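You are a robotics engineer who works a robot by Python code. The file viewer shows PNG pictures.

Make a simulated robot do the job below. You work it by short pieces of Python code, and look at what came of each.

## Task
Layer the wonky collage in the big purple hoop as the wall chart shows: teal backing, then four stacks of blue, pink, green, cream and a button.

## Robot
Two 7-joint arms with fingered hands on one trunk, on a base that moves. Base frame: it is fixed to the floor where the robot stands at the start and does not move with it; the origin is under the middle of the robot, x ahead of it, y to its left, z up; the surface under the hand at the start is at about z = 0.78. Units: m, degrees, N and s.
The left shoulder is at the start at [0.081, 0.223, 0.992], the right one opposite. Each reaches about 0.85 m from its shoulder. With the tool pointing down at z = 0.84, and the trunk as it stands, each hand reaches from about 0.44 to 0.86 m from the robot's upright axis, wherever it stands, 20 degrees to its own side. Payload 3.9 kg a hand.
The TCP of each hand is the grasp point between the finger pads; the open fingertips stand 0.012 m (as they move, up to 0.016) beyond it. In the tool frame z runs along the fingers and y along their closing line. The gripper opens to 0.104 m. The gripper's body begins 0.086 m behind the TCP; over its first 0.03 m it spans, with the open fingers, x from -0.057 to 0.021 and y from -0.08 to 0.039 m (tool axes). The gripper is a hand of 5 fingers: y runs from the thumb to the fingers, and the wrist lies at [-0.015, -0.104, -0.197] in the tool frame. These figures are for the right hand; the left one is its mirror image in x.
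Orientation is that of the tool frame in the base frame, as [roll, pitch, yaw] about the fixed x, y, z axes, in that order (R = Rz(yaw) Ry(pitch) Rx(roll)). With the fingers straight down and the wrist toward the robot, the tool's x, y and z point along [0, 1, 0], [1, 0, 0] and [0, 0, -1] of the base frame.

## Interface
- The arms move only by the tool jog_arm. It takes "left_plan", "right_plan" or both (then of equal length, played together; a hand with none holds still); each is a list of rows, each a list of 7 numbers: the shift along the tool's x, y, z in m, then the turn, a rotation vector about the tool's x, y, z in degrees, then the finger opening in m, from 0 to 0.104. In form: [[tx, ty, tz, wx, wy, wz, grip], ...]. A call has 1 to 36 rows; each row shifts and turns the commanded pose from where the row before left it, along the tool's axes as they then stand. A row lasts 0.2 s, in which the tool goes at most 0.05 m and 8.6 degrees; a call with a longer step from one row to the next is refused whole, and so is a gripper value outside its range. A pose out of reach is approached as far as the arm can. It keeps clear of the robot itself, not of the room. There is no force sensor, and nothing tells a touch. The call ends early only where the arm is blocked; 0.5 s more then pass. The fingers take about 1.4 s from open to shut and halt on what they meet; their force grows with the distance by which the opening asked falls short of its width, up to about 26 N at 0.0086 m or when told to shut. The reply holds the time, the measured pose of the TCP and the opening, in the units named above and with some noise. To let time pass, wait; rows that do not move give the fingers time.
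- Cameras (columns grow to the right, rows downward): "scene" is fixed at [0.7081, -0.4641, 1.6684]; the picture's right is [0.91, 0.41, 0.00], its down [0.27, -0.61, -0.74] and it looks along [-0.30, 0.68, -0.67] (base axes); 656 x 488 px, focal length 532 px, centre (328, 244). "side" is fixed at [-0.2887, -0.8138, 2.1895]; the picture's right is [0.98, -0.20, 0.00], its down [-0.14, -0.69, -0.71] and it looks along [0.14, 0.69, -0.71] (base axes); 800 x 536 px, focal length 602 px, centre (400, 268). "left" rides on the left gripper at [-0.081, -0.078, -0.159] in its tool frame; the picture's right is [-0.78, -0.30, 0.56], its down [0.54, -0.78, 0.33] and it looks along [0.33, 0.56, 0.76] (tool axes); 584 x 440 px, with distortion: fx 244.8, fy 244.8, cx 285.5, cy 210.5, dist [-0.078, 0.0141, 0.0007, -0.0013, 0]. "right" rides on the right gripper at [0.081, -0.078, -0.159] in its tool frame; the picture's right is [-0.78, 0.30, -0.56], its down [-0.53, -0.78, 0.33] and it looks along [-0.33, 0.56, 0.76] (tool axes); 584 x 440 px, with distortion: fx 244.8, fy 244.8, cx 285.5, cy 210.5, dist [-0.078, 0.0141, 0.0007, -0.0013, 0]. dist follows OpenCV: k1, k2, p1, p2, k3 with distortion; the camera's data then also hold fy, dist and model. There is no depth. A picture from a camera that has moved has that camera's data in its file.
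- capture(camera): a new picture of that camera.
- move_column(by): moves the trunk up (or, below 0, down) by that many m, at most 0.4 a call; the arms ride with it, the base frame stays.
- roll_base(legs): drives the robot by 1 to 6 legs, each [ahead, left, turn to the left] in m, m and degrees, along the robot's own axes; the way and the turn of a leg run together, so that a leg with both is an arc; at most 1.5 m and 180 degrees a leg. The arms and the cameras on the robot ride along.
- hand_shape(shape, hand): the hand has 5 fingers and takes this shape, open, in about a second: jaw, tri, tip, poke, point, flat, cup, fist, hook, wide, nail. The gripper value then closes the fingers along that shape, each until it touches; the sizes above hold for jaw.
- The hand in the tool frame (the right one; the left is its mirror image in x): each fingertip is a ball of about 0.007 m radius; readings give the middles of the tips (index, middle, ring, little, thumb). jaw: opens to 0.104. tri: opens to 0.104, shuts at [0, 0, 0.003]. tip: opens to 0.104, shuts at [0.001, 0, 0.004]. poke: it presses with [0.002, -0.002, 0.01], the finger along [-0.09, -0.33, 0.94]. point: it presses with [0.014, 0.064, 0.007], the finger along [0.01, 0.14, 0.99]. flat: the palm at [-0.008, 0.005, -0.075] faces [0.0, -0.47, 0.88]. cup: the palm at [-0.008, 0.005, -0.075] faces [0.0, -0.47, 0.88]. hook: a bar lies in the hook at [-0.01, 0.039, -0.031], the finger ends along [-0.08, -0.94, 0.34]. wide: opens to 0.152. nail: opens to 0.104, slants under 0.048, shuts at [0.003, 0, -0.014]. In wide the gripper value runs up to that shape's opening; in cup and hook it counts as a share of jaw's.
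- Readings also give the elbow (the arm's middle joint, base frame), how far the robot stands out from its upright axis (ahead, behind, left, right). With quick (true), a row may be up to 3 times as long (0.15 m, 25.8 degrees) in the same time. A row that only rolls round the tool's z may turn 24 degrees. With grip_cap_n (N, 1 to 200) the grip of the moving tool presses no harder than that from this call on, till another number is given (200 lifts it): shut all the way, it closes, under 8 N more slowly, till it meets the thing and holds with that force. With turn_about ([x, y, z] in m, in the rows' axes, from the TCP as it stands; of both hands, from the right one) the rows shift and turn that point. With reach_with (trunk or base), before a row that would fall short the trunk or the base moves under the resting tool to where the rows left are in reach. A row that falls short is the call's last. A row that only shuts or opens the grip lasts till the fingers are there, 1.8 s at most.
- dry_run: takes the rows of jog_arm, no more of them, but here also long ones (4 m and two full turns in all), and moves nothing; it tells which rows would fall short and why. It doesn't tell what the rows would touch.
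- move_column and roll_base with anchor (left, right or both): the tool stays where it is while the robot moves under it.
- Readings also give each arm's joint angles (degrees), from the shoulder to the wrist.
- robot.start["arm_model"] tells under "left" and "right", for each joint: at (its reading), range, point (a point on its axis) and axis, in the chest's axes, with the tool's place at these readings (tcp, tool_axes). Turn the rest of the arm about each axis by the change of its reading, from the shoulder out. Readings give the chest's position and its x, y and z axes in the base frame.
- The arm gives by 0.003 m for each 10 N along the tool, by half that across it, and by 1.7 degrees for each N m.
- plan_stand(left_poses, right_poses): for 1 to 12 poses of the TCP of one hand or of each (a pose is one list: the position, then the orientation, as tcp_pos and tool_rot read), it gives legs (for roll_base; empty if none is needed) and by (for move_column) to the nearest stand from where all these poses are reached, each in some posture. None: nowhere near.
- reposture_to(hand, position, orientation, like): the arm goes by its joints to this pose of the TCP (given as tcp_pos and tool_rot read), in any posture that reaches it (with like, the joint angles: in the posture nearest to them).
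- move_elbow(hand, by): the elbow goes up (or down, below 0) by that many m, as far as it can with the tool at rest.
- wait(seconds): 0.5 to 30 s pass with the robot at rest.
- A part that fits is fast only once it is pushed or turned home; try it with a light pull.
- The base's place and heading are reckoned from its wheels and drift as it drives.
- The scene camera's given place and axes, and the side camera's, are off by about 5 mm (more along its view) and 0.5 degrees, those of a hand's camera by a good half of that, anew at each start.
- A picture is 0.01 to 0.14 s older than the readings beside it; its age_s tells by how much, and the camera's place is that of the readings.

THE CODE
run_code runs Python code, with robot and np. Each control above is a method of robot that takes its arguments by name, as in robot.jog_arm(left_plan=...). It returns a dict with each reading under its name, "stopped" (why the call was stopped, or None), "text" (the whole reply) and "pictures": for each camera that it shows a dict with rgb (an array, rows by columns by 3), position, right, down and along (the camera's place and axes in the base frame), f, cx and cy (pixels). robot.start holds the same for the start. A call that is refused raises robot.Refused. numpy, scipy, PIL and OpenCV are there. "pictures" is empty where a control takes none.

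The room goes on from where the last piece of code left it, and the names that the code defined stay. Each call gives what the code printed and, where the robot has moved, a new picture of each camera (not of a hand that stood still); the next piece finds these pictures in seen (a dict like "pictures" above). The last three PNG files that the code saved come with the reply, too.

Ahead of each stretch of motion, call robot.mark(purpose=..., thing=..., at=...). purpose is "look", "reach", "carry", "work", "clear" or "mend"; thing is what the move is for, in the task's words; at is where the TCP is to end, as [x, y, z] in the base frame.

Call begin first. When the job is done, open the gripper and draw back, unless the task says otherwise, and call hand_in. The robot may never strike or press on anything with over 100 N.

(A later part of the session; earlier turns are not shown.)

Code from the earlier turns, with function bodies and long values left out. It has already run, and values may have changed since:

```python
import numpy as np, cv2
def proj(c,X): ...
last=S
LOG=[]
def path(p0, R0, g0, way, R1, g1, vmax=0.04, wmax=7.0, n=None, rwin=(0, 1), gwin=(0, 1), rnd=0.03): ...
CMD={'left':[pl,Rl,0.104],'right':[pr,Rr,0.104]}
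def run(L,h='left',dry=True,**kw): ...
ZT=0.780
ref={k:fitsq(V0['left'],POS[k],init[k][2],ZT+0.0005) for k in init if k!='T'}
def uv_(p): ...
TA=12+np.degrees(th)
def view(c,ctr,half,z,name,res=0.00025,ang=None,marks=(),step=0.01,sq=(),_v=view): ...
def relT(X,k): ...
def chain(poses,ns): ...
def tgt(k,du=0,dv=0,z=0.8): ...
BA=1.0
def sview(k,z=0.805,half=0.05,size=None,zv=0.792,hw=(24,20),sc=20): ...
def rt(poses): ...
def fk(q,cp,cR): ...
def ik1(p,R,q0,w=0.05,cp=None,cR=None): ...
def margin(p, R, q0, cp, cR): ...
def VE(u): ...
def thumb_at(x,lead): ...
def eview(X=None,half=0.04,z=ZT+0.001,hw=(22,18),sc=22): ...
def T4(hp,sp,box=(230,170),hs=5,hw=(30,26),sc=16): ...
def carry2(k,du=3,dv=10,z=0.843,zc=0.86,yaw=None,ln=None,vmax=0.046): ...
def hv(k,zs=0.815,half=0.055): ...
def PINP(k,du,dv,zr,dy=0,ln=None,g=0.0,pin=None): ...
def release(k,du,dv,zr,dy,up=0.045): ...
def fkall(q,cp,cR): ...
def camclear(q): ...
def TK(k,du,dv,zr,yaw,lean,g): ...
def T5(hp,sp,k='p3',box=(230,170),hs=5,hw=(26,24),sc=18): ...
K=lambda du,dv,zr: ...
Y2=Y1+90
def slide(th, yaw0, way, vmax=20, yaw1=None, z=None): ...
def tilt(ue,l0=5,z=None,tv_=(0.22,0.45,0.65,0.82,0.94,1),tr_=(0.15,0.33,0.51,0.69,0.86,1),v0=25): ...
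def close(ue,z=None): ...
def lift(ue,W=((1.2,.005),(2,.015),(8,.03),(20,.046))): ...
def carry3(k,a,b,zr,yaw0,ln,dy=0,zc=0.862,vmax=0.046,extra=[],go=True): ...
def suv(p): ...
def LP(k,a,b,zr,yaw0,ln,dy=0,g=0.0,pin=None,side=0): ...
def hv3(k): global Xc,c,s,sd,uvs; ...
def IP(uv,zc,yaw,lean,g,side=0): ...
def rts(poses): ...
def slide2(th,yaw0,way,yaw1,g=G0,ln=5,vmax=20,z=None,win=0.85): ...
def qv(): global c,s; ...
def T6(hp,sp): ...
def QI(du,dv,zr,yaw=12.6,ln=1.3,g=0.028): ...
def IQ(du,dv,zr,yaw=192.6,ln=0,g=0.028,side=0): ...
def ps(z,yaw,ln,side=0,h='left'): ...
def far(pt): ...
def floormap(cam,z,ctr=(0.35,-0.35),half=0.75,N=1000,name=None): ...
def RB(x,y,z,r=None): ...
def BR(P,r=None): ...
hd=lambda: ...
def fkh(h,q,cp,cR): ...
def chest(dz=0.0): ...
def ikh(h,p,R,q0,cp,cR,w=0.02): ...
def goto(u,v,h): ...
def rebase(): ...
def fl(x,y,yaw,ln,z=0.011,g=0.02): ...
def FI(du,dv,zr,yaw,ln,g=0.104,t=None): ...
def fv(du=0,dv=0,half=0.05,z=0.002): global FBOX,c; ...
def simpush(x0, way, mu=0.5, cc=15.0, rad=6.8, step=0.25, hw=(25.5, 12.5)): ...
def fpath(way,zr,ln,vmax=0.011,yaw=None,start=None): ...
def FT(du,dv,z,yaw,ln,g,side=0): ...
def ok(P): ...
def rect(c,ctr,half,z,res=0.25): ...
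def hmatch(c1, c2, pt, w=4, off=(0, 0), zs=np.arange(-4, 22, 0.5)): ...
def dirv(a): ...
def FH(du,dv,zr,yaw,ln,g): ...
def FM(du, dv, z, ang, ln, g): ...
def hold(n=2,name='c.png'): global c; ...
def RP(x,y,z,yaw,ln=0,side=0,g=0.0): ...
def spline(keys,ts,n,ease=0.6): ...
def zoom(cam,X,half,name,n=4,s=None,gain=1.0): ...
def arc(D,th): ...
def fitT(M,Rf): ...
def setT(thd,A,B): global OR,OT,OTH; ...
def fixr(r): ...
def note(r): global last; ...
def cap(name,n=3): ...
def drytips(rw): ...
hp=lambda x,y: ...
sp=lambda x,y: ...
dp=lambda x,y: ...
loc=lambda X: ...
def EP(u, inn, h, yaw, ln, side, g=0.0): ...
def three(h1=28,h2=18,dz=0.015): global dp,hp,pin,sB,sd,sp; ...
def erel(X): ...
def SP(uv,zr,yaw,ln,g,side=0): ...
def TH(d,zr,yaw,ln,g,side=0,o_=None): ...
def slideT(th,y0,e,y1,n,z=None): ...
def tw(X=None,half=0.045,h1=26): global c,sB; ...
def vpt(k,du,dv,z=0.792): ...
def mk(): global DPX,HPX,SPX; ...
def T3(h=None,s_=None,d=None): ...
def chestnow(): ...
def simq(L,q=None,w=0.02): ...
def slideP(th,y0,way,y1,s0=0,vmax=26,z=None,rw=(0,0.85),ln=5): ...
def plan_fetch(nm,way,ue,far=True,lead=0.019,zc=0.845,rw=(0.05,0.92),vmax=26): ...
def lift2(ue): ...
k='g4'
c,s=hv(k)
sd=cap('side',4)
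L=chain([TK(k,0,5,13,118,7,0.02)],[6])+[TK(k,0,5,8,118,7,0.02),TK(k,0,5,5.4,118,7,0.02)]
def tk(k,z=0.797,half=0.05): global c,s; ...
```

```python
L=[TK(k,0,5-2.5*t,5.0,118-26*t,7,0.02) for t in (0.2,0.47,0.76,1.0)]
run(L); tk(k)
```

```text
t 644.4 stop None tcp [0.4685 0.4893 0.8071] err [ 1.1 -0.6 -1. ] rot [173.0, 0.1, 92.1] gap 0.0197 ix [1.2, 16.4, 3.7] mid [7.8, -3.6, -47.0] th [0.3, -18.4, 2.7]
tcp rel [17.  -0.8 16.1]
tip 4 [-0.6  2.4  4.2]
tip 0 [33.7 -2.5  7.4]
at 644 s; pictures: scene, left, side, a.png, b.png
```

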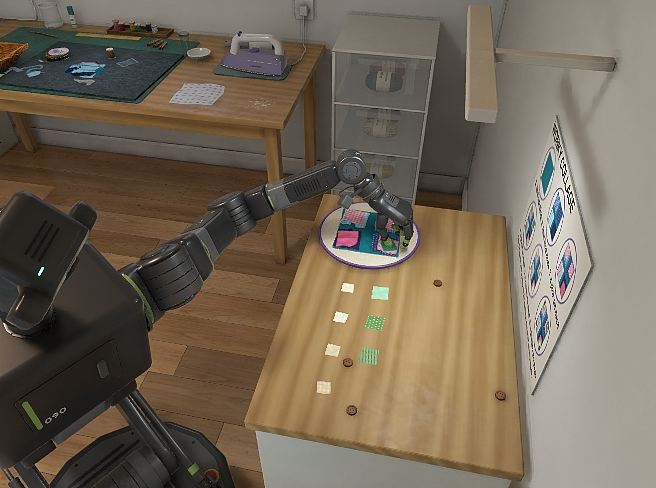

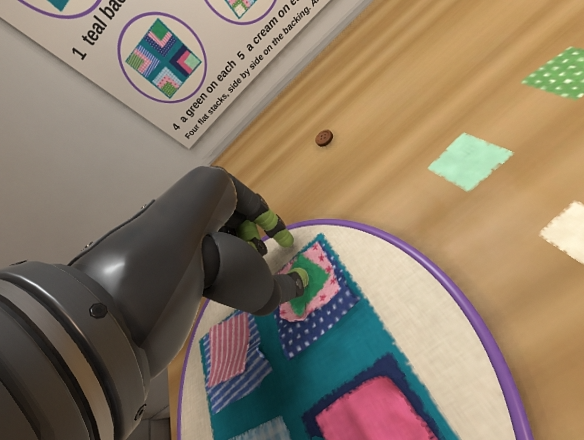

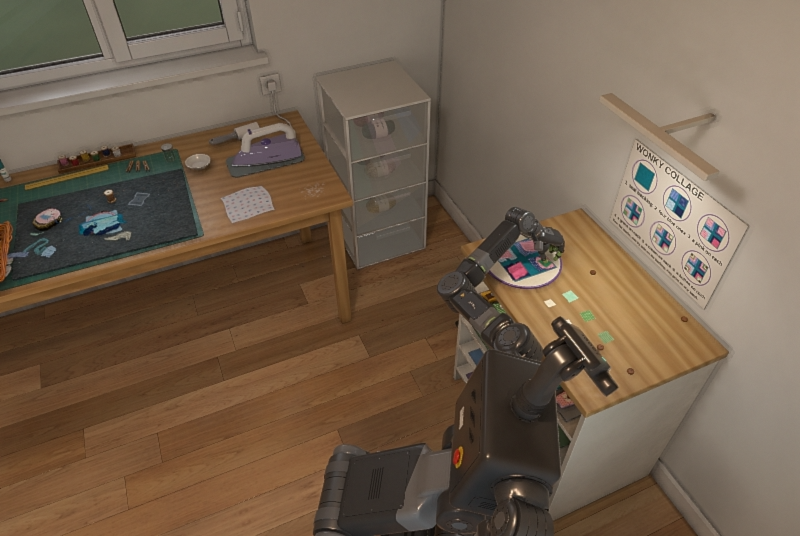

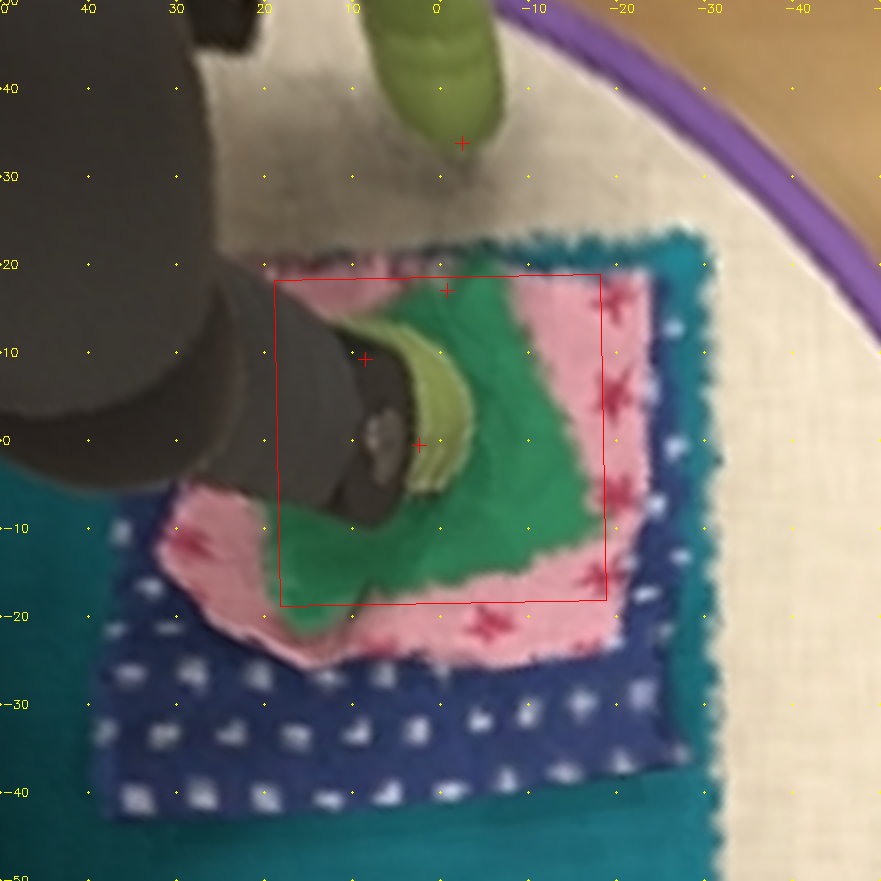

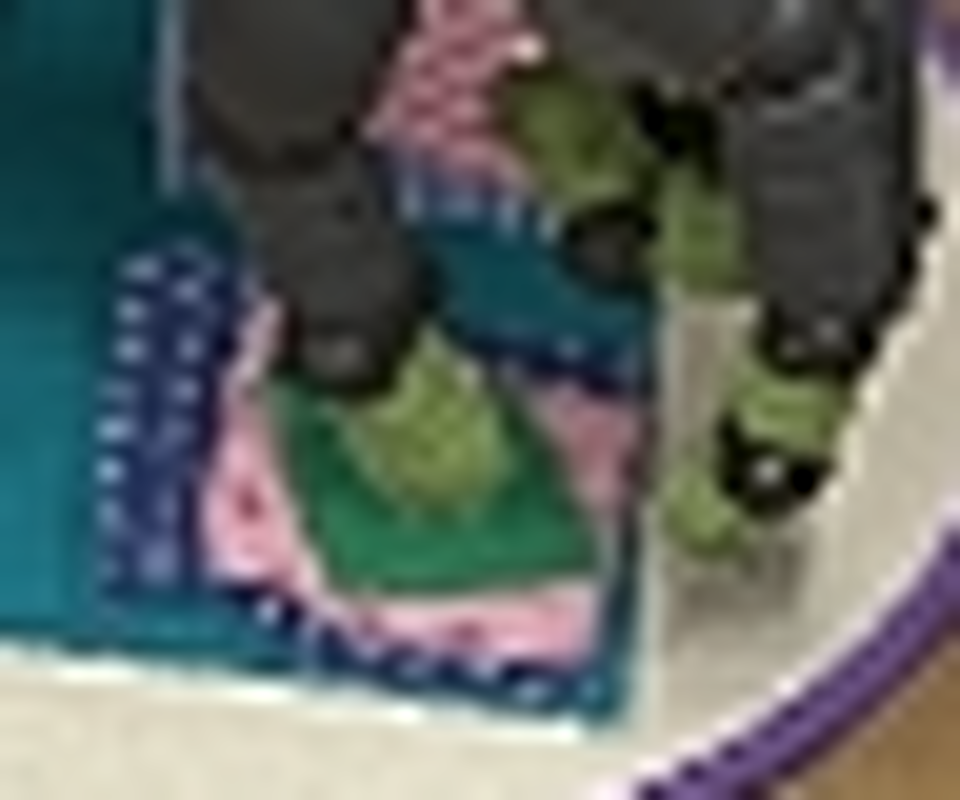

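```python
print(uv_(ref['g3']),uv_(ref['g2']),uv_(ref['g1']))
def plan2(nm,way,ue,up=(),**kw):
    sv=list(CMD['left'])
    if len(up): CMD['left']=list(up[-1])
    try: A,B,C,D=plan_fetch(nm,way,ue,**kw)
    finally: CMD['left']=sv
    return list(up)+A,B,C,D
up=[TK(k,0,2.5,11,92,7,0.02),TK(k,0,-3,26,93,7,0.02)]
A,B,C,D=plan2('g3',[(100,-455)],105,up=up,far=True,lead=0.022,zc=0.84)
print(len(A),len(B),len(C),len(D)); print(rt(A+B+C+D))
for q in simq(A+B+C+D)[::3]: print(q)
print([ (uv_(a[0]).tolist(),round(a[0][2],3)) for a in A])
```

```text
[  58.5 -375.4] [  57.7 -285.6] [  56.5 -196.9]
12 2 18 6
Traceback (most recent call last):
  File "code332", line 10, in <module>
    print(len(A),len(B),len(C),len(D)); print(rt(A+B+C+D))
                                              ~~^^^^^^^^^
  File "code163", line 5, in rt
    p0,R0,g=CMD['left']; d=robot.dry_run(left_plan=rows_from(p0,R0,poses)); t=d['text']
                           ~~~~~~~~~~~~~^^^^^^^^^^^^^^^^^^^^^^^^^^^^^^^^^^
Refused: the rows must be a list of 1 to 36 entries
at 644 s; pictures: none, as the robot has not moved
```

```python
print(rt(A+B+C))
Q=simq(A+B+C+D)
for q in Q[::3]: print(q)
print([ (uv_(a[0]).tolist(),round(a[0][2],3)) for a in A])
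x=ref['g3']; X=np.r_[x[:2],ZT]
robot.mark(purpose='reach',thing='striped green patch',at=[float(v) for v in B[-1][0]])
run(A[:4]); 
c,s=sview(k,zv=0.796)
```

```text
OK
(array([137., 128., -90.,  84.,  87., -73., -28.]), np.float64(0.0), (102, 30), np.float64(0.892))
(array([135., 129., -89.,  96.,  82., -73., -14.]), np.float64(0.0), (106, 10), np.float64(0.895))
(array([134., 128., -96., 119.,  70., -73.,  16.]), np.float64(0.0), (100, -36), np.float64(0.896))
(array([ 134.,  116., -106.,  133.,   57.,  -78.,   47.]), np.float64(0.0), (73, -77), np.float64(0.923))
(array([ 133.,  111., -114.,  136.,   50.,  -76.,   58.]), np.float64(0.0), (58, -90), np.float64(0.936))
(array([ 133.,  109., -115.,  135.,   49.,  -75.,   59.]), np.float64(0.0), (56, -91), np.float64(0.941))
(array([ 132.,  107., -115.,  130.,   58.,  -64.,   43.]), np.float64(0.0), (73, -78), np.float64(0.947))
(array([ 133.,  101., -117.,  122.,   74.,  -53.,   17.]), np.float64(0.0), (94, -50), np.float64(0.961))
(array([ 132.,   93., -119.,  113.,   97.,  -48.,  -13.]), np.float64(0.0), (106, -13), np.float64(0.983))
(array([ 130.,   84., -120.,  105.,  117.,  -50.,  -41.]), np.float64(0.0), (105, 19), np.float64(1.006))
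(array([ 127.,   78., -119.,  101.,  124.,  -52.,  -50.]), np.float64(0.0), (102, 30), np.float64(1.016))
(array([ 131.,   67., -123.,  100.,  114.,  -58.,  -35.]), np.float64(0.0), (104, 23), np.float64(1.047))
(array([ 131.,   47., -128.,   92.,  109.,  -71.,  -23.]), np.float64(0.0), (104, 22), np.float64(1.086))
[([72.5, -49.9], np.float64(0.814)), ([72.6, -55.1], np.float64(0.829)), ([72.6, -72.3], np.float64(0.833)), ([72.6, -99.8], np.float64(0.837)), ([72.6, -135.3], np.float64(0.838)), ([72.6, -176.0], np.float64(0.836)), ([72.6, -219.3], np.float64(0.833)), ([72.6, -262.5], np.float64(0.83)), ([72.5, -303.2], np.float64(0.828)), ([72.5, -338.5], np.float64(0.824)), ([72.5, -363.0], np.float64(0.811)), ([72.5, -375.3], np.float64(0.799))]
t 646.1 stop None tcp [0.478 0.44  0.837] err [ 0.3 -1.1 -0.4] rot [173.4, 0.1, 94.4] gap 0.0197 ix [1.2, 16.4, 3.7] mid [7.8, -3.6, -47.0] th [0.3, -18.4, 2.7]
tcp rel [ 17.1 -51.3  46.3]
at 646 s; pictures: scene, left, side, a.png, b.png
```

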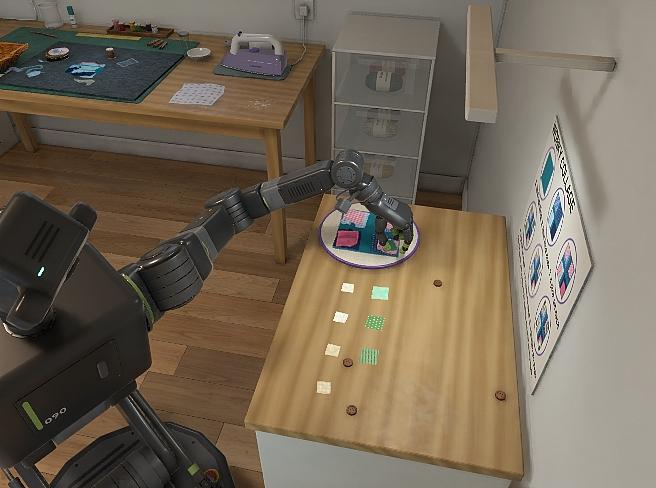

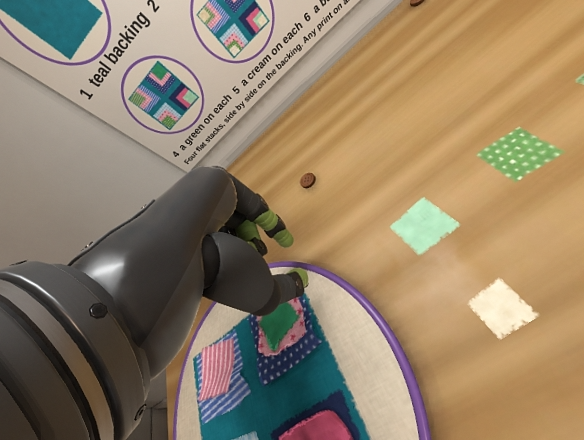

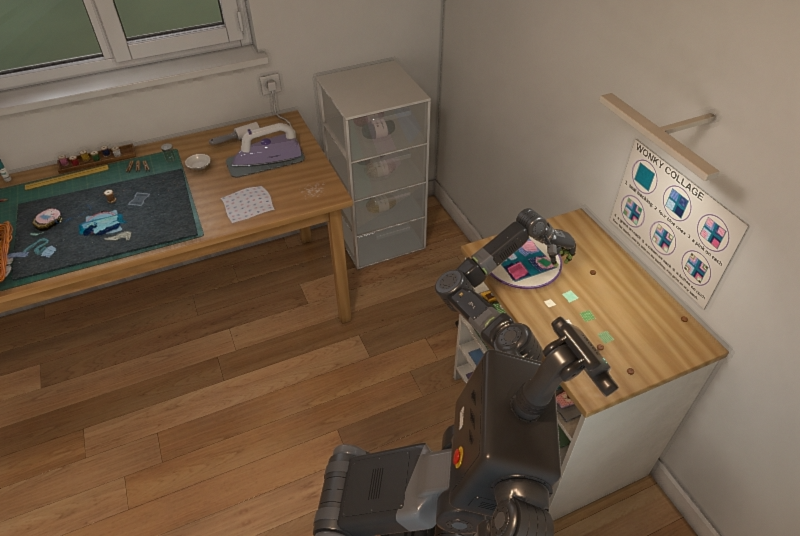

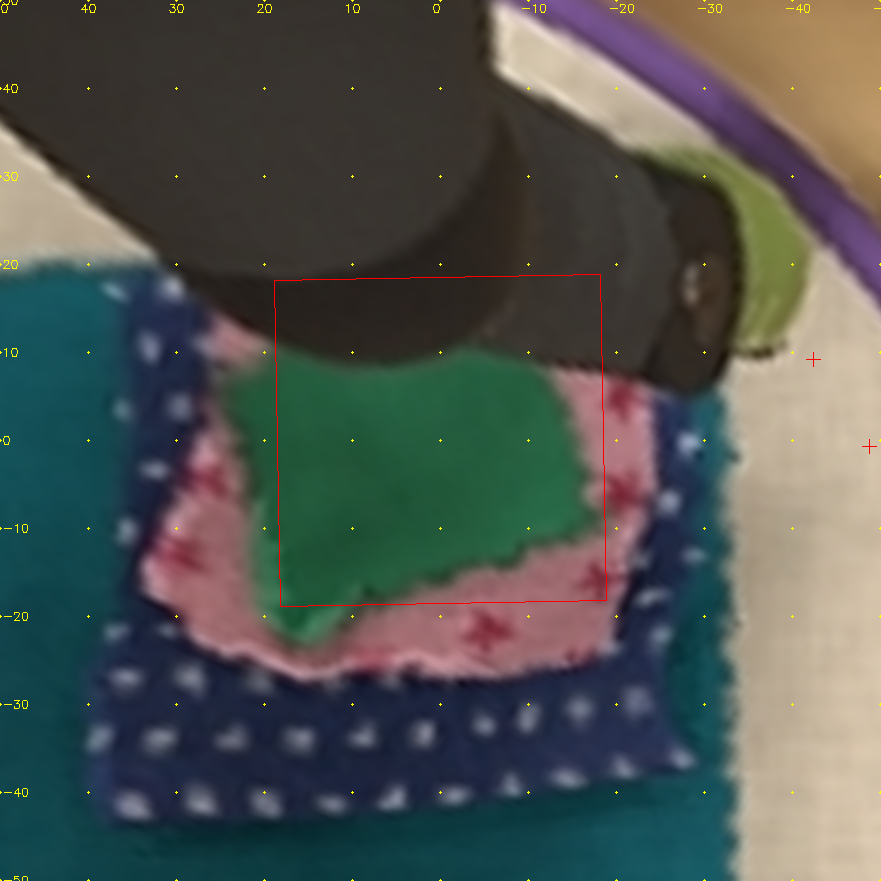

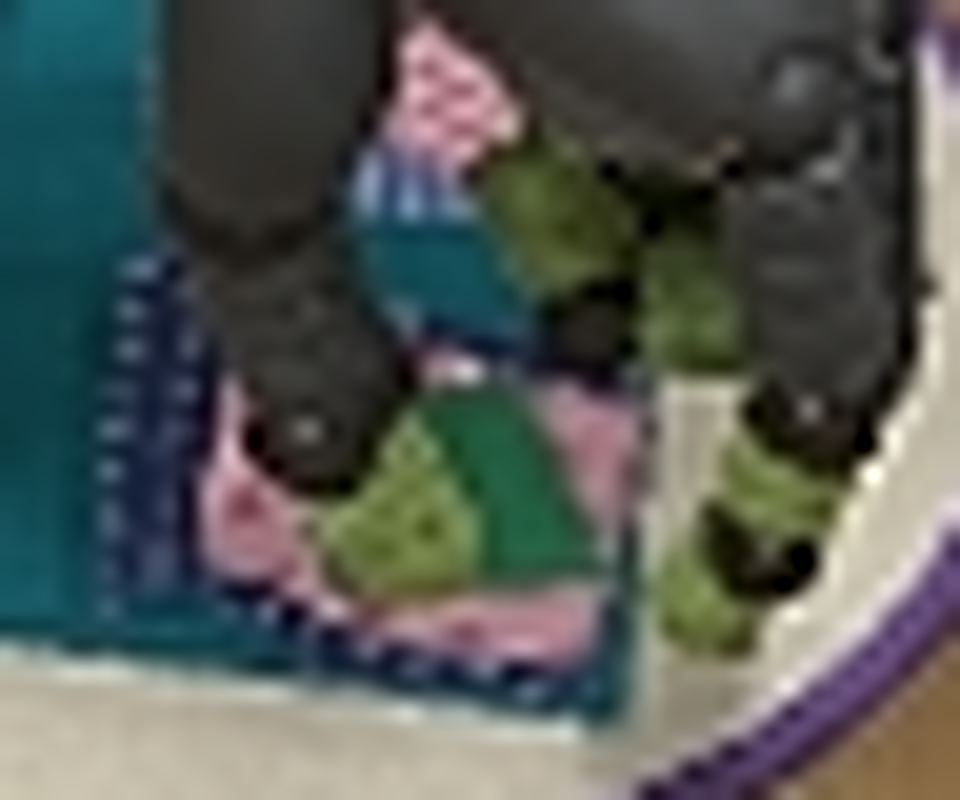

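```python
run(A[4:]+B); tw(X,half=0.04,h1=22)
```

```text
t 648.5 stop None tcp [0.5334 0.1699 0.7934] err [-0.2 -1.4  1.1] rot [175.0, 0.1, 102.0] gap 0.0198 ix [1.2, 16.4, 3.7] mid [7.8, -3.6, -47.0] th [0.3, -18.4, 2.7]
ctr [  58.5 -375.4] index [30.2 -0.1] 3.8 thumb [-4.5 -1.1] 1.8 cam [-76.6 -82. ] 165
at 649 s; pictures: scene, left, side, a.png, b.png
```

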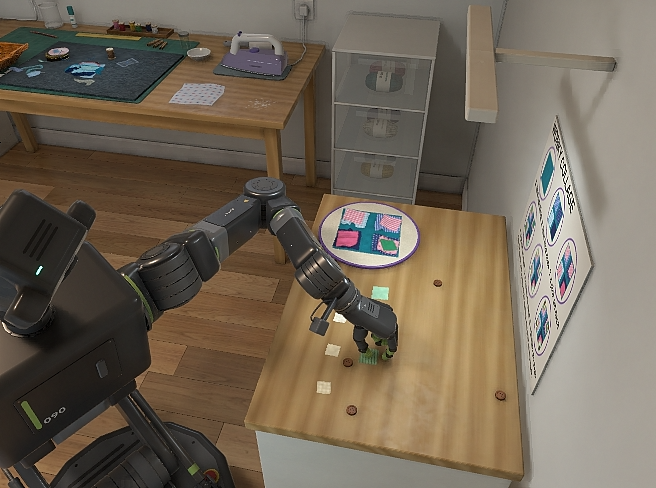

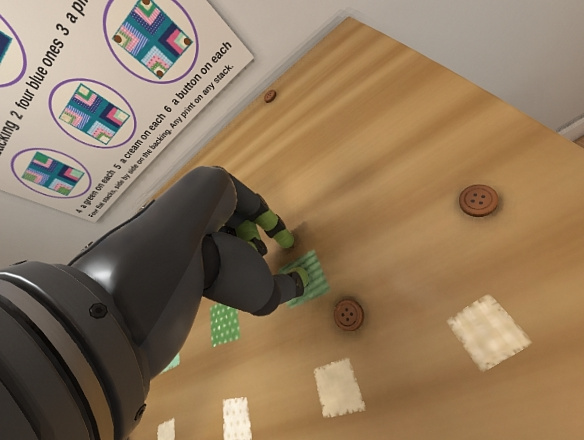

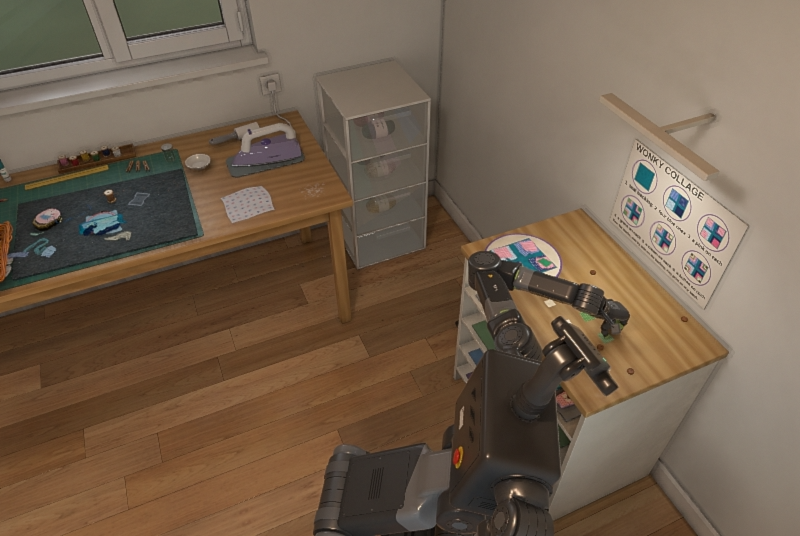

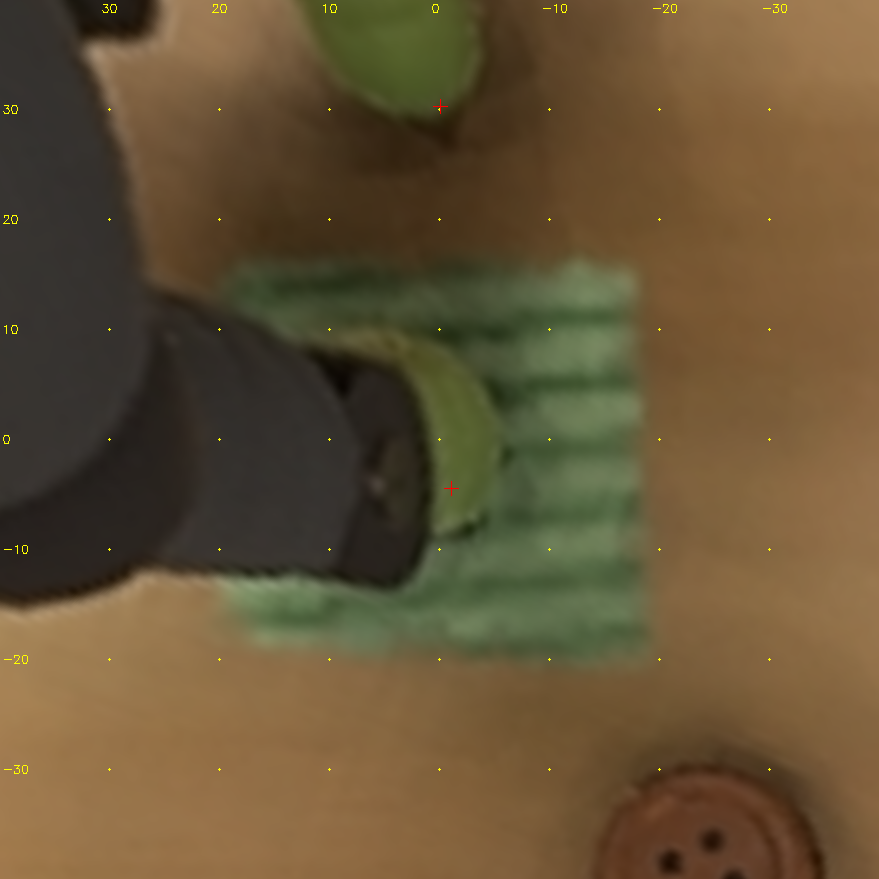

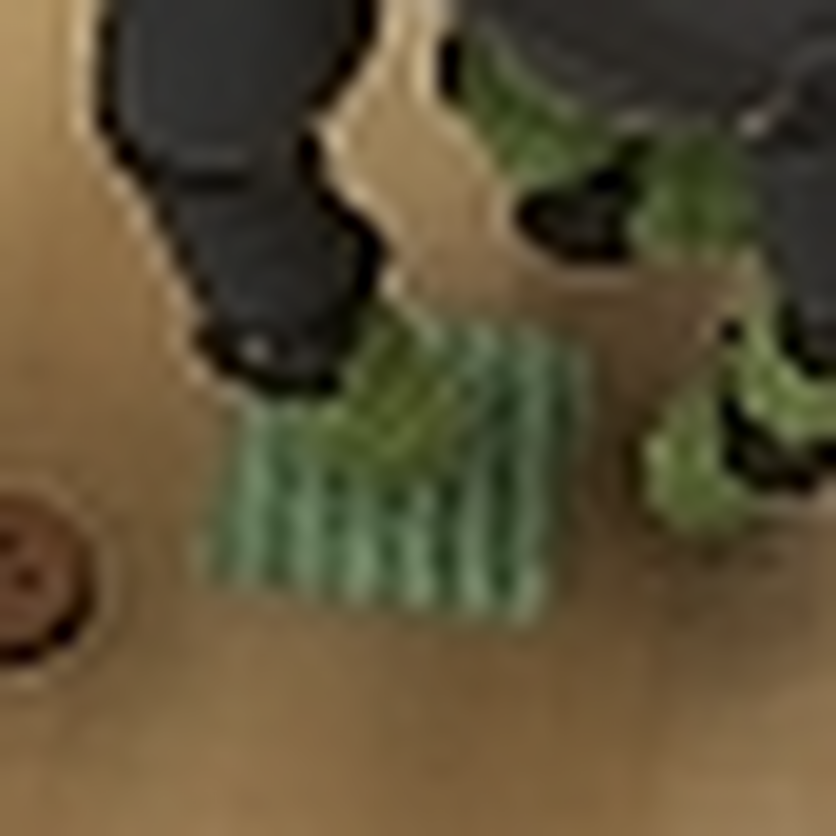

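```python
robot.mark(purpose='reach',thing='striped green patch, slid to the table edge to pinch it',at=[float(v) for v in D[-1][0]])
run(C+D); c,s=eview()
```

```text
t 654.5 stop None tcp [ 0.6077 -0.0205  0.777 ] err [ 1.2 -1.5 -1.2] rot [-137.8, -0.1, 12.6] gap 0.0188 ix [1.2, 16.4, 3.7] mid [7.8, -3.6, -47.0] th [0.3, -18.4, 2.7]
thumb [ 106.8 -562.2] in from edge 1.0 z 7.8 | index [ 108.1 -587.4] -16.3
at 655 s; pictures: scene, left, side, a.png, b.png
```

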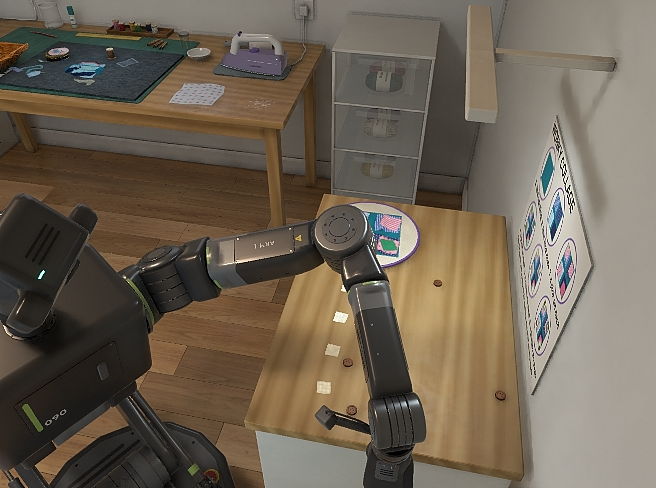

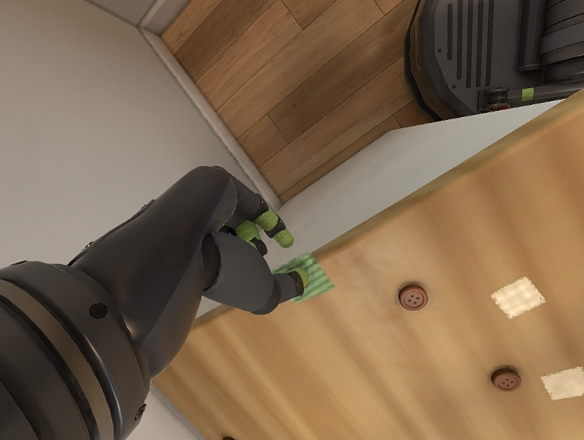

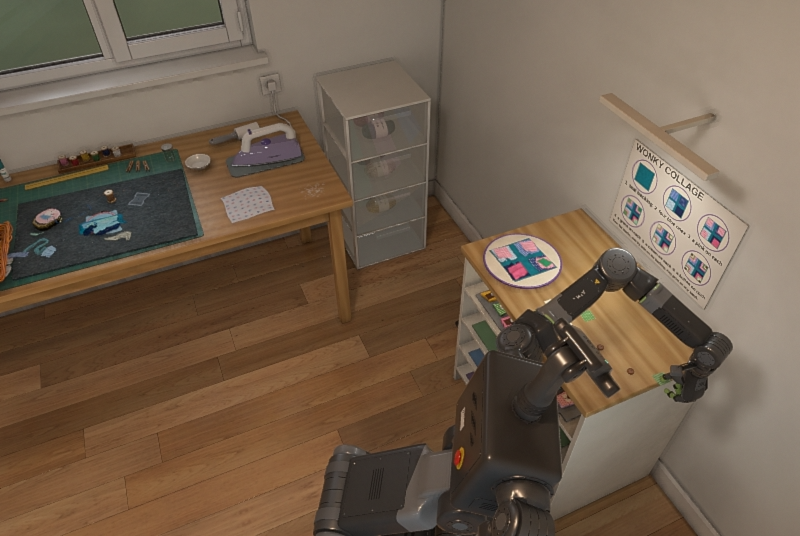

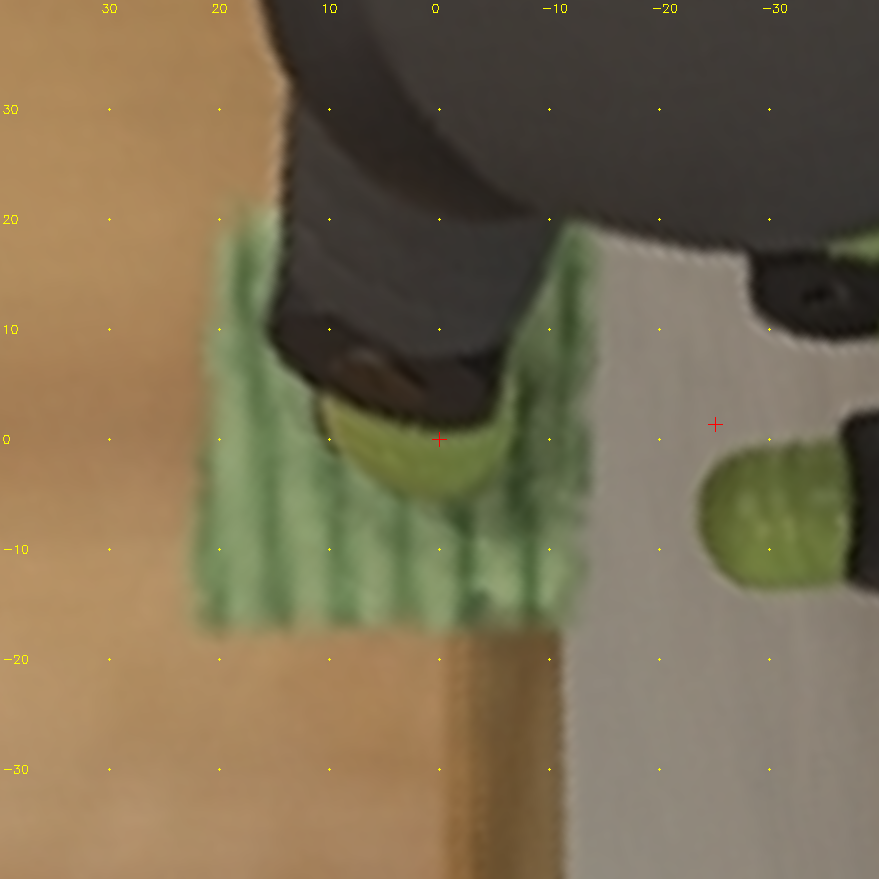

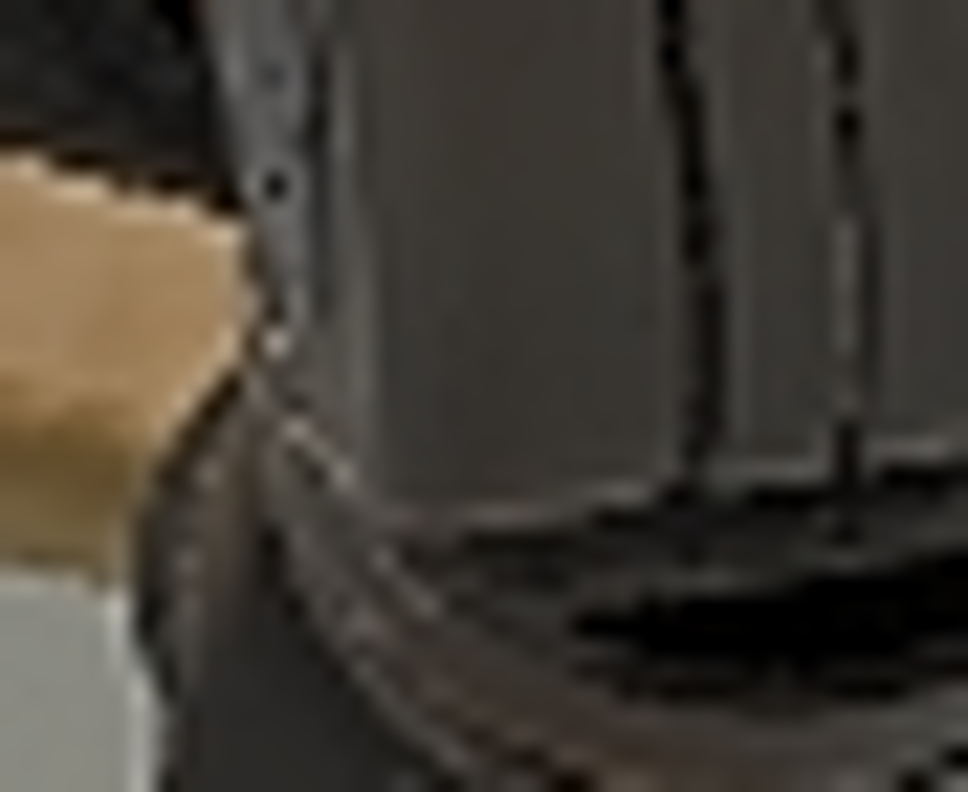

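```python
run(close(105)+lift2(105),grip_cap_n=8); hold(2); tips=np.array(last['left_fingertips'])
```

```text
t 656.7 stop None tcp [0.6009 0.0054 0.8233] err [ 0.1 -2.5 -1.5] rot [-138.0, 0.0, 12.7] gap 0.0 ix [-2.2, 4.8, 3.7] mid [9.4, -4.3, -53.2] th [0.2, -8.1, 3.9]
at 658 s; pictures: scene, left, side, c.png
```

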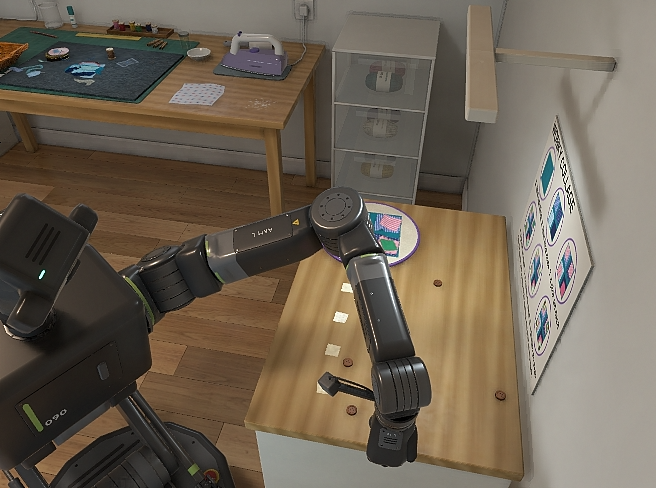

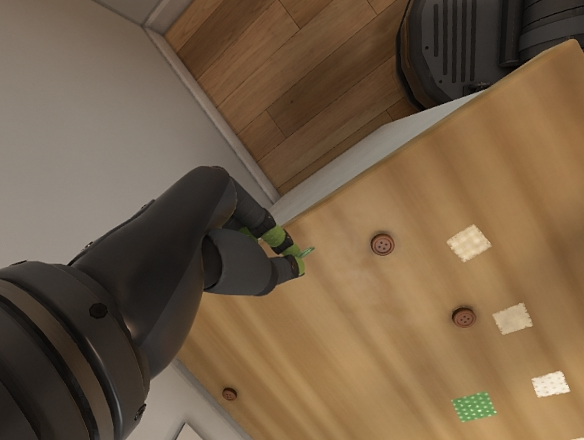

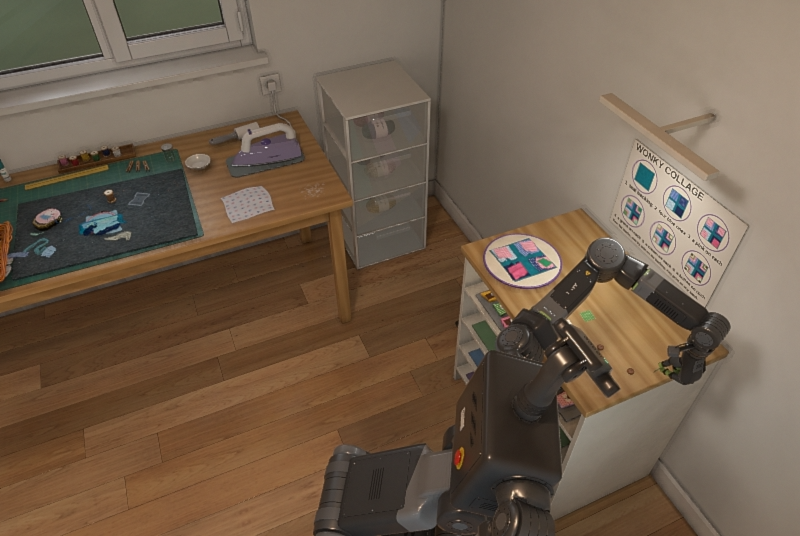

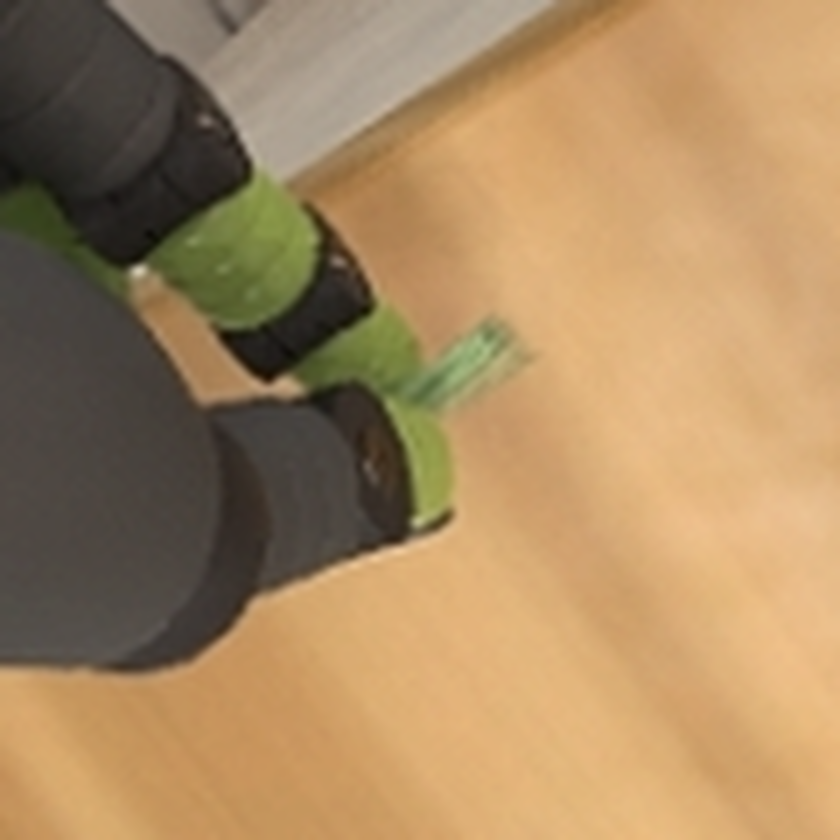

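```python
PIN=(tips[0]+tips[4])/2; k='g3'
robot.mark(purpose='carry',thing='green patch onto stack 3',at=[float(v) for v in LP(k,3,0,21,Y2,-38,0)[0]])
carry3(k,-5,0,41,Y2,-35,0)
hv3(k)
```

```text
22 left hand would fall short: row 22 (row 22: the arm is stretched; short by 0.014 m and 0.0 degrees; no clear posture reaches the last pose from here; it does with the base 0.071 m ahead and 0.071 to the left; it does with the tool turned by [24.0, 5.0, -17.0] degrees about the base axes; with reach_with the robot looks for a pla
Traceback (most recent call last):
  File "code337", line 3, in <module>
    carry3(k,-5,0,41,Y2,-35,0)
    ~~~~~~^^^^^^^^^^^^^^^^^^^^
  File "code205", line 6, in carry3
    if go: return run(L)
                  ~~~^^^
  File "code11", line 10, in run
    if 'every row is in reach' not in d['text']: raise RuntimeError(d['text'])
                                                 ^^^^^^^^^^^^^^^^^^^^^^^^^^^^^
RuntimeError: left hand would fall short: row 22 (row 22: the arm is stretched; short by 0.014 m and 0.0 degrees; no clear posture reaches the last pose from here; it does with the base 0.071 m ahead and 0.071 to the left; it does with the tool turned by [24.0, 5.0, -17.0] degrees about the base axes; with reach_with the robot looks for a place from which the rows are in reach)
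left fingertips at the last pose, as now bent (base frame): [[0.452, 0.575, 0.828], [0.48, 0.592, 0.883], [0.478, 0.608, 0.89], [0.478, 0.621, 0.894], [0.442, 0.575, 0.835]]
at 660 s; pictures: scene, side
```

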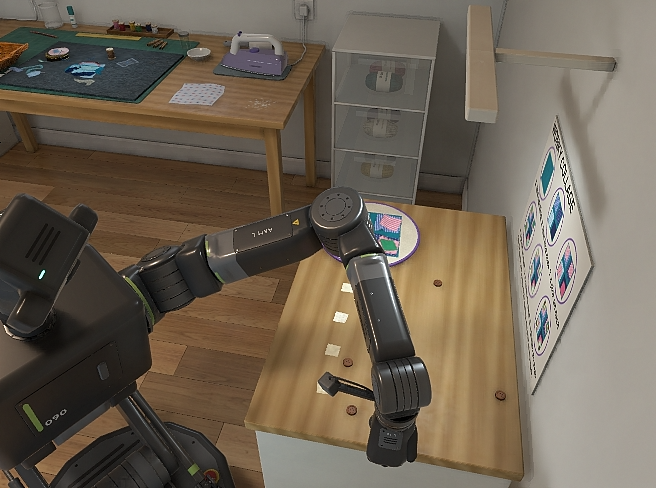

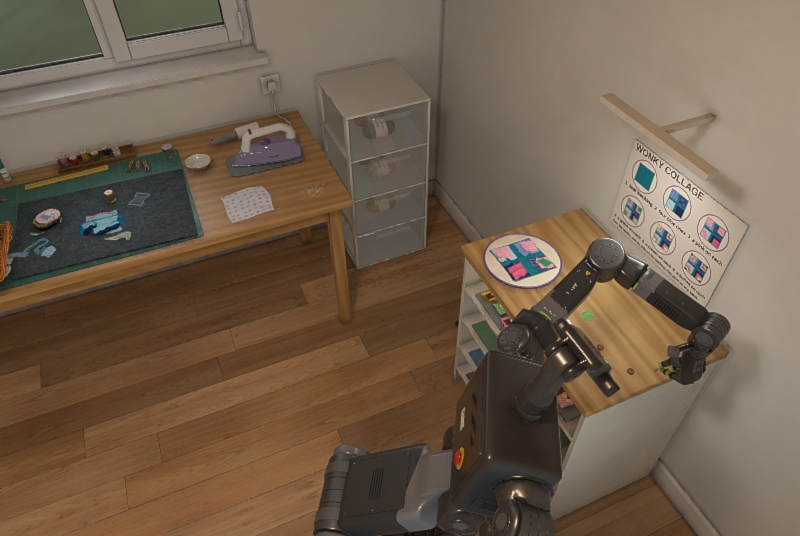

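```python
for l in LOG:
    try:
        p=np.array(l['left_tcp_pos']); u=uv_(p)
        if u[0]>15 and u[1]>15 and u[0]<110 and u[1]<110 and p[2]<0.86: print(round(l.get('time',l.get('t',0)),1) if ('time' in l or 't' in l) else '',u,round(p[2],3),l['left_tool_rot'],l['left_joint angles'])
    except Exception as e: print(e, list(l.keys())); break
print(last.keys())
```

```text
32.8 [15.4 37.2] 0.802 [179.8, -0.2, 88.1] [-6.9, 59.6, 52.5, 105.0, 73.6, -85.4, -11.3]
160.2 [32.6 44.5] 0.812 [-179.8, 0.1, 101.9] [-24.6, 72.7, 62.9, 73.8, 82.9, -72.8, -20.9]
172.7 [36.6 44.1] 0.803 [179.8, 0.1, 123.1] [-29.6, 71.3, 63.0, 82.7, 68.4, -68.5, 8.9]
174.5 [29.6 44.6] 0.838 [179.9, 0.0, 117.1] [-27.5, 72.2, 68.4, 81.3, 72.0, -74.9, -0.2]
367.9 [51.3 58.7] 0.842 [-138.2, -0.2, 12.7] [-43.6, 74.6, 91.1, 55.6, 58.7, -109.0, -114.7]
370.9 [51.9 28.2] 0.808 [-138.1, -0.1, 18.9] [-44.9, 71.2, 83.3, 63.7, 65.5, -104.8, -100.7]
371.7 [50.9 26.7] 0.808 [-138.1, 0.0, 19.6] [-44.7, 70.9, 83.4, 64.5, 65.6, -105.2, -99.5]
376.5 [54.4 37.3] 0.826 [173.8, 0.0, 79.9] [-24.6, 63.3, 102.9, 51.3, 71.3, -97.8, -61.7]
377.4 [55.3 28.4] 0.809 [173.8, 0.1, 80.0] [-22.3, 60.4, 99.3, 55.2, 71.9, -96.5, -60.3]
378.2 [53.1 38.3] 0.807 [173.8, 0.1, 79.9] [-23.3, 61.6, 100.8, 51.8, 71.6, -96.6, -62.6]
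379.8 [66.2 33.4] 0.806 [173.8, 0.1, 80.0] [-21.7, 62.4, 98.3, 51.1, 71.7, -95.2, -62.1]
381.1 [62. 42.] 0.807 [173.9, -0.1, 85.8] [-21.9, 60.9, 99.2, 53.9, 69.3, -92.8, -57.1]
dict_keys(['stopped', 'text', 'time', 'left_tcp_pos', 'left_tool_rot', 'left_finger_gap', 'left_shape', 'left_fingertips', 'left_joint angles', 'left_elbow', 'right_tcp_pos', 'right_tool_rot', 'right_finger_gap', 'right_shape', 'right_fingertips', 'right_joint angles', 'right_elbow', "left joints allow a turn about the tool's z of", 'trunk travel left (down, up)', 'robot x, y, heading', 'stands out', 'chest position', 'chest axes', 'pictures', 'fixed', 'raw'])
at 660 s; pictures: none, as the robot has not moved
```

```python
def carry4(k,a,b,zr,yaw0,ln,dy=0,side=0,zc=0.858,vmax=0.046,extra=[],go=True):
    p,R,g=CMD['left']; e,R1,_=LP(k,a,b,zr,yaw0,ln,dy,side=side); d=e[:2]-p[:2]; d/=np.linalg.norm(d)
    L=path(p,R,g,[np.r_[p[:2]+0.04*d,zc],np.r_[e[:2]-0.03*d,zc],e],R1,g,rwin=(0.05,0.85),vmax=vmax)
    print(len(L),rt(L+extra))
    if go: return run(L)
    return L
for sd_,ln in ((10,-35),(13,-35),(16,-35),(13,-32)):
    ex=[LP(k,3,-5,21,Y2,ln-2,2,side=sd_),LP(k,10,-8,29,Y2,ln-2,2,0.023,side=sd_),LP(k,18,-12,42,Y2,ln,2,0.023,side=sd_)]
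    L=carry4(k,-5,-5,41,Y2,ln,2,sd_,extra=ex,go=False); print(simq(L+ex)[-4:])
```

```text
21 OK
[(array([ 146.,   95.,  -97.,   35.,   53., -100.,  -39.]), np.float64(0.0), (82, 68), np.float64(0.982)), (array([ 141.,   92., -104.,   27.,   63.,  -94.,  -39.]), np.float64(0.0), (84, 66), np.float64(0.994)), (array([ 140.,   89., -105.,   23.,   65.,  -94.,  -40.]), np.float64(0.0), (83, 67), np.float64(1.002)), (array([ 143.,   89., -102.,   25.,   61.,  -95.,  -40.]), np.float64(0.0), (83, 66), np.float64(1.004))]
21 OK
[(array([ 146.,   98.,  -97.,   40.,   51., -100.,  -38.]), np.float64(0.0), (83, 67), np.float64(0.974)), (array([ 144.,   95., -105.,   34.,   59.,  -95.,  -38.]), np.float64(0.0), (85, 64), np.float64(0.983)), (array([ 143.,   92., -105.,   32.,   60.,  -95.,  -38.]), np.float64(0.0), (85, 65), np.float64(0.991)), (array([ 145.,   92., -103.,   33.,   58.,  -96.,  -38.]), np.float64(0.0), (85, 65), np.float64(0.993))]
21 OK
[(array([ 146.,  100.,  -98.,   45.,   50., -100.,  -37.]), np.float64(0.0), (83, 67), np.float64(0.966)), (array([ 145.,   97., -105.,   40.,   56.,  -96.,  -37.]), np.float64(0.0), (86, 63), np.float64(0.974)), (array([ 145.,   95., -105.,   38.,   57.,  -96.,  -37.]), np.float64(0.0), (85, 64), np.float64(0.982)), (array([ 146.,   95., -103.,   39.,   55.,  -97.,  -37.]), np.float64(0.0), (86, 64), np.float64(0.984))]
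21 OK
[(array([ 150.,  100.,  -97.,   45.,   49., -100.,  -37.]), np.float64(0.0), (83, 67), np.float64(0.961)), (array([ 149.,   98., -104.,   40.,   55.,  -96.,  -37.]), np.float64(0.0), (86, 63), np.float64(0.969)), (array([ 149.,   96., -104.,   38.,   56.,  -96.,  -37.]), np.float64(0.0), (86, 64), np.float64(0.977)), (array([ 150.,   96., -102.,   39.,   54.,  -97.,  -36.]), np.float64(0.0), (86, 63), np.float64(0.979))]
at 670 s; pictures: scene, side
```

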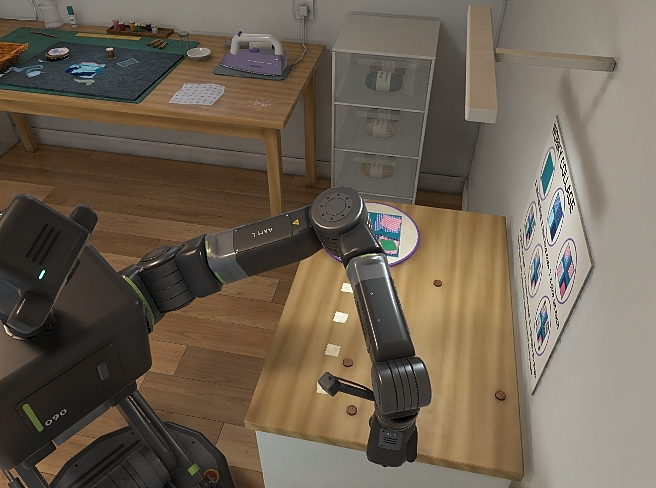

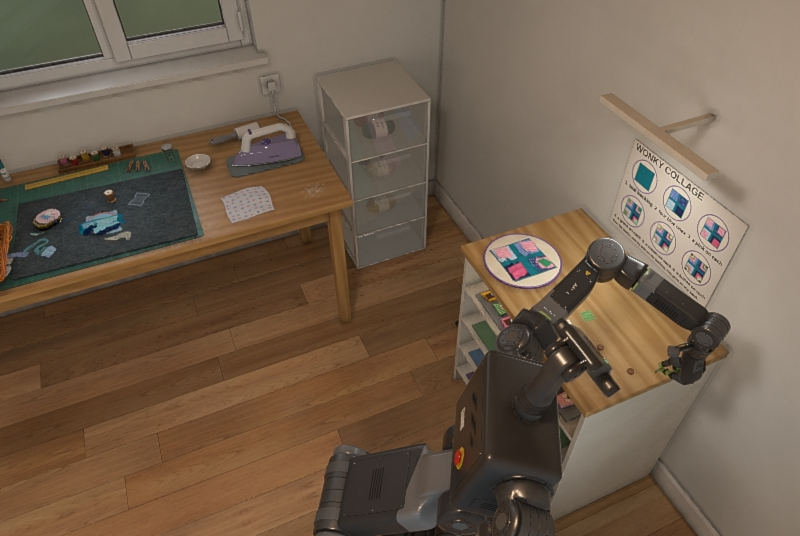

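```python
carry4(k,-4,-3,41,Y2,-35,2,12)
hv3(k)
```

```text
21 OK
t 679.7 stop None tcp [0.4306 0.5807 0.8337] err [ 1.8 -2.5 -0.6] rot [-144.2, -10.0, 97.5] gap 0.0 ix [-2.2, 4.2, 4.6] mid [9.0, -2.7, -59.1] th [2.0, -7.9, 4.0]
tcp rel [ 0.5 -5.2 43.4] [140.7, 97.4, -94.3, 40.4, 54.3, -99.5, -36.7]
pinch [-3.1 -5.5 41.1]
at 688 s; pictures: scene, left, side, a.png, c.png, b.png
```

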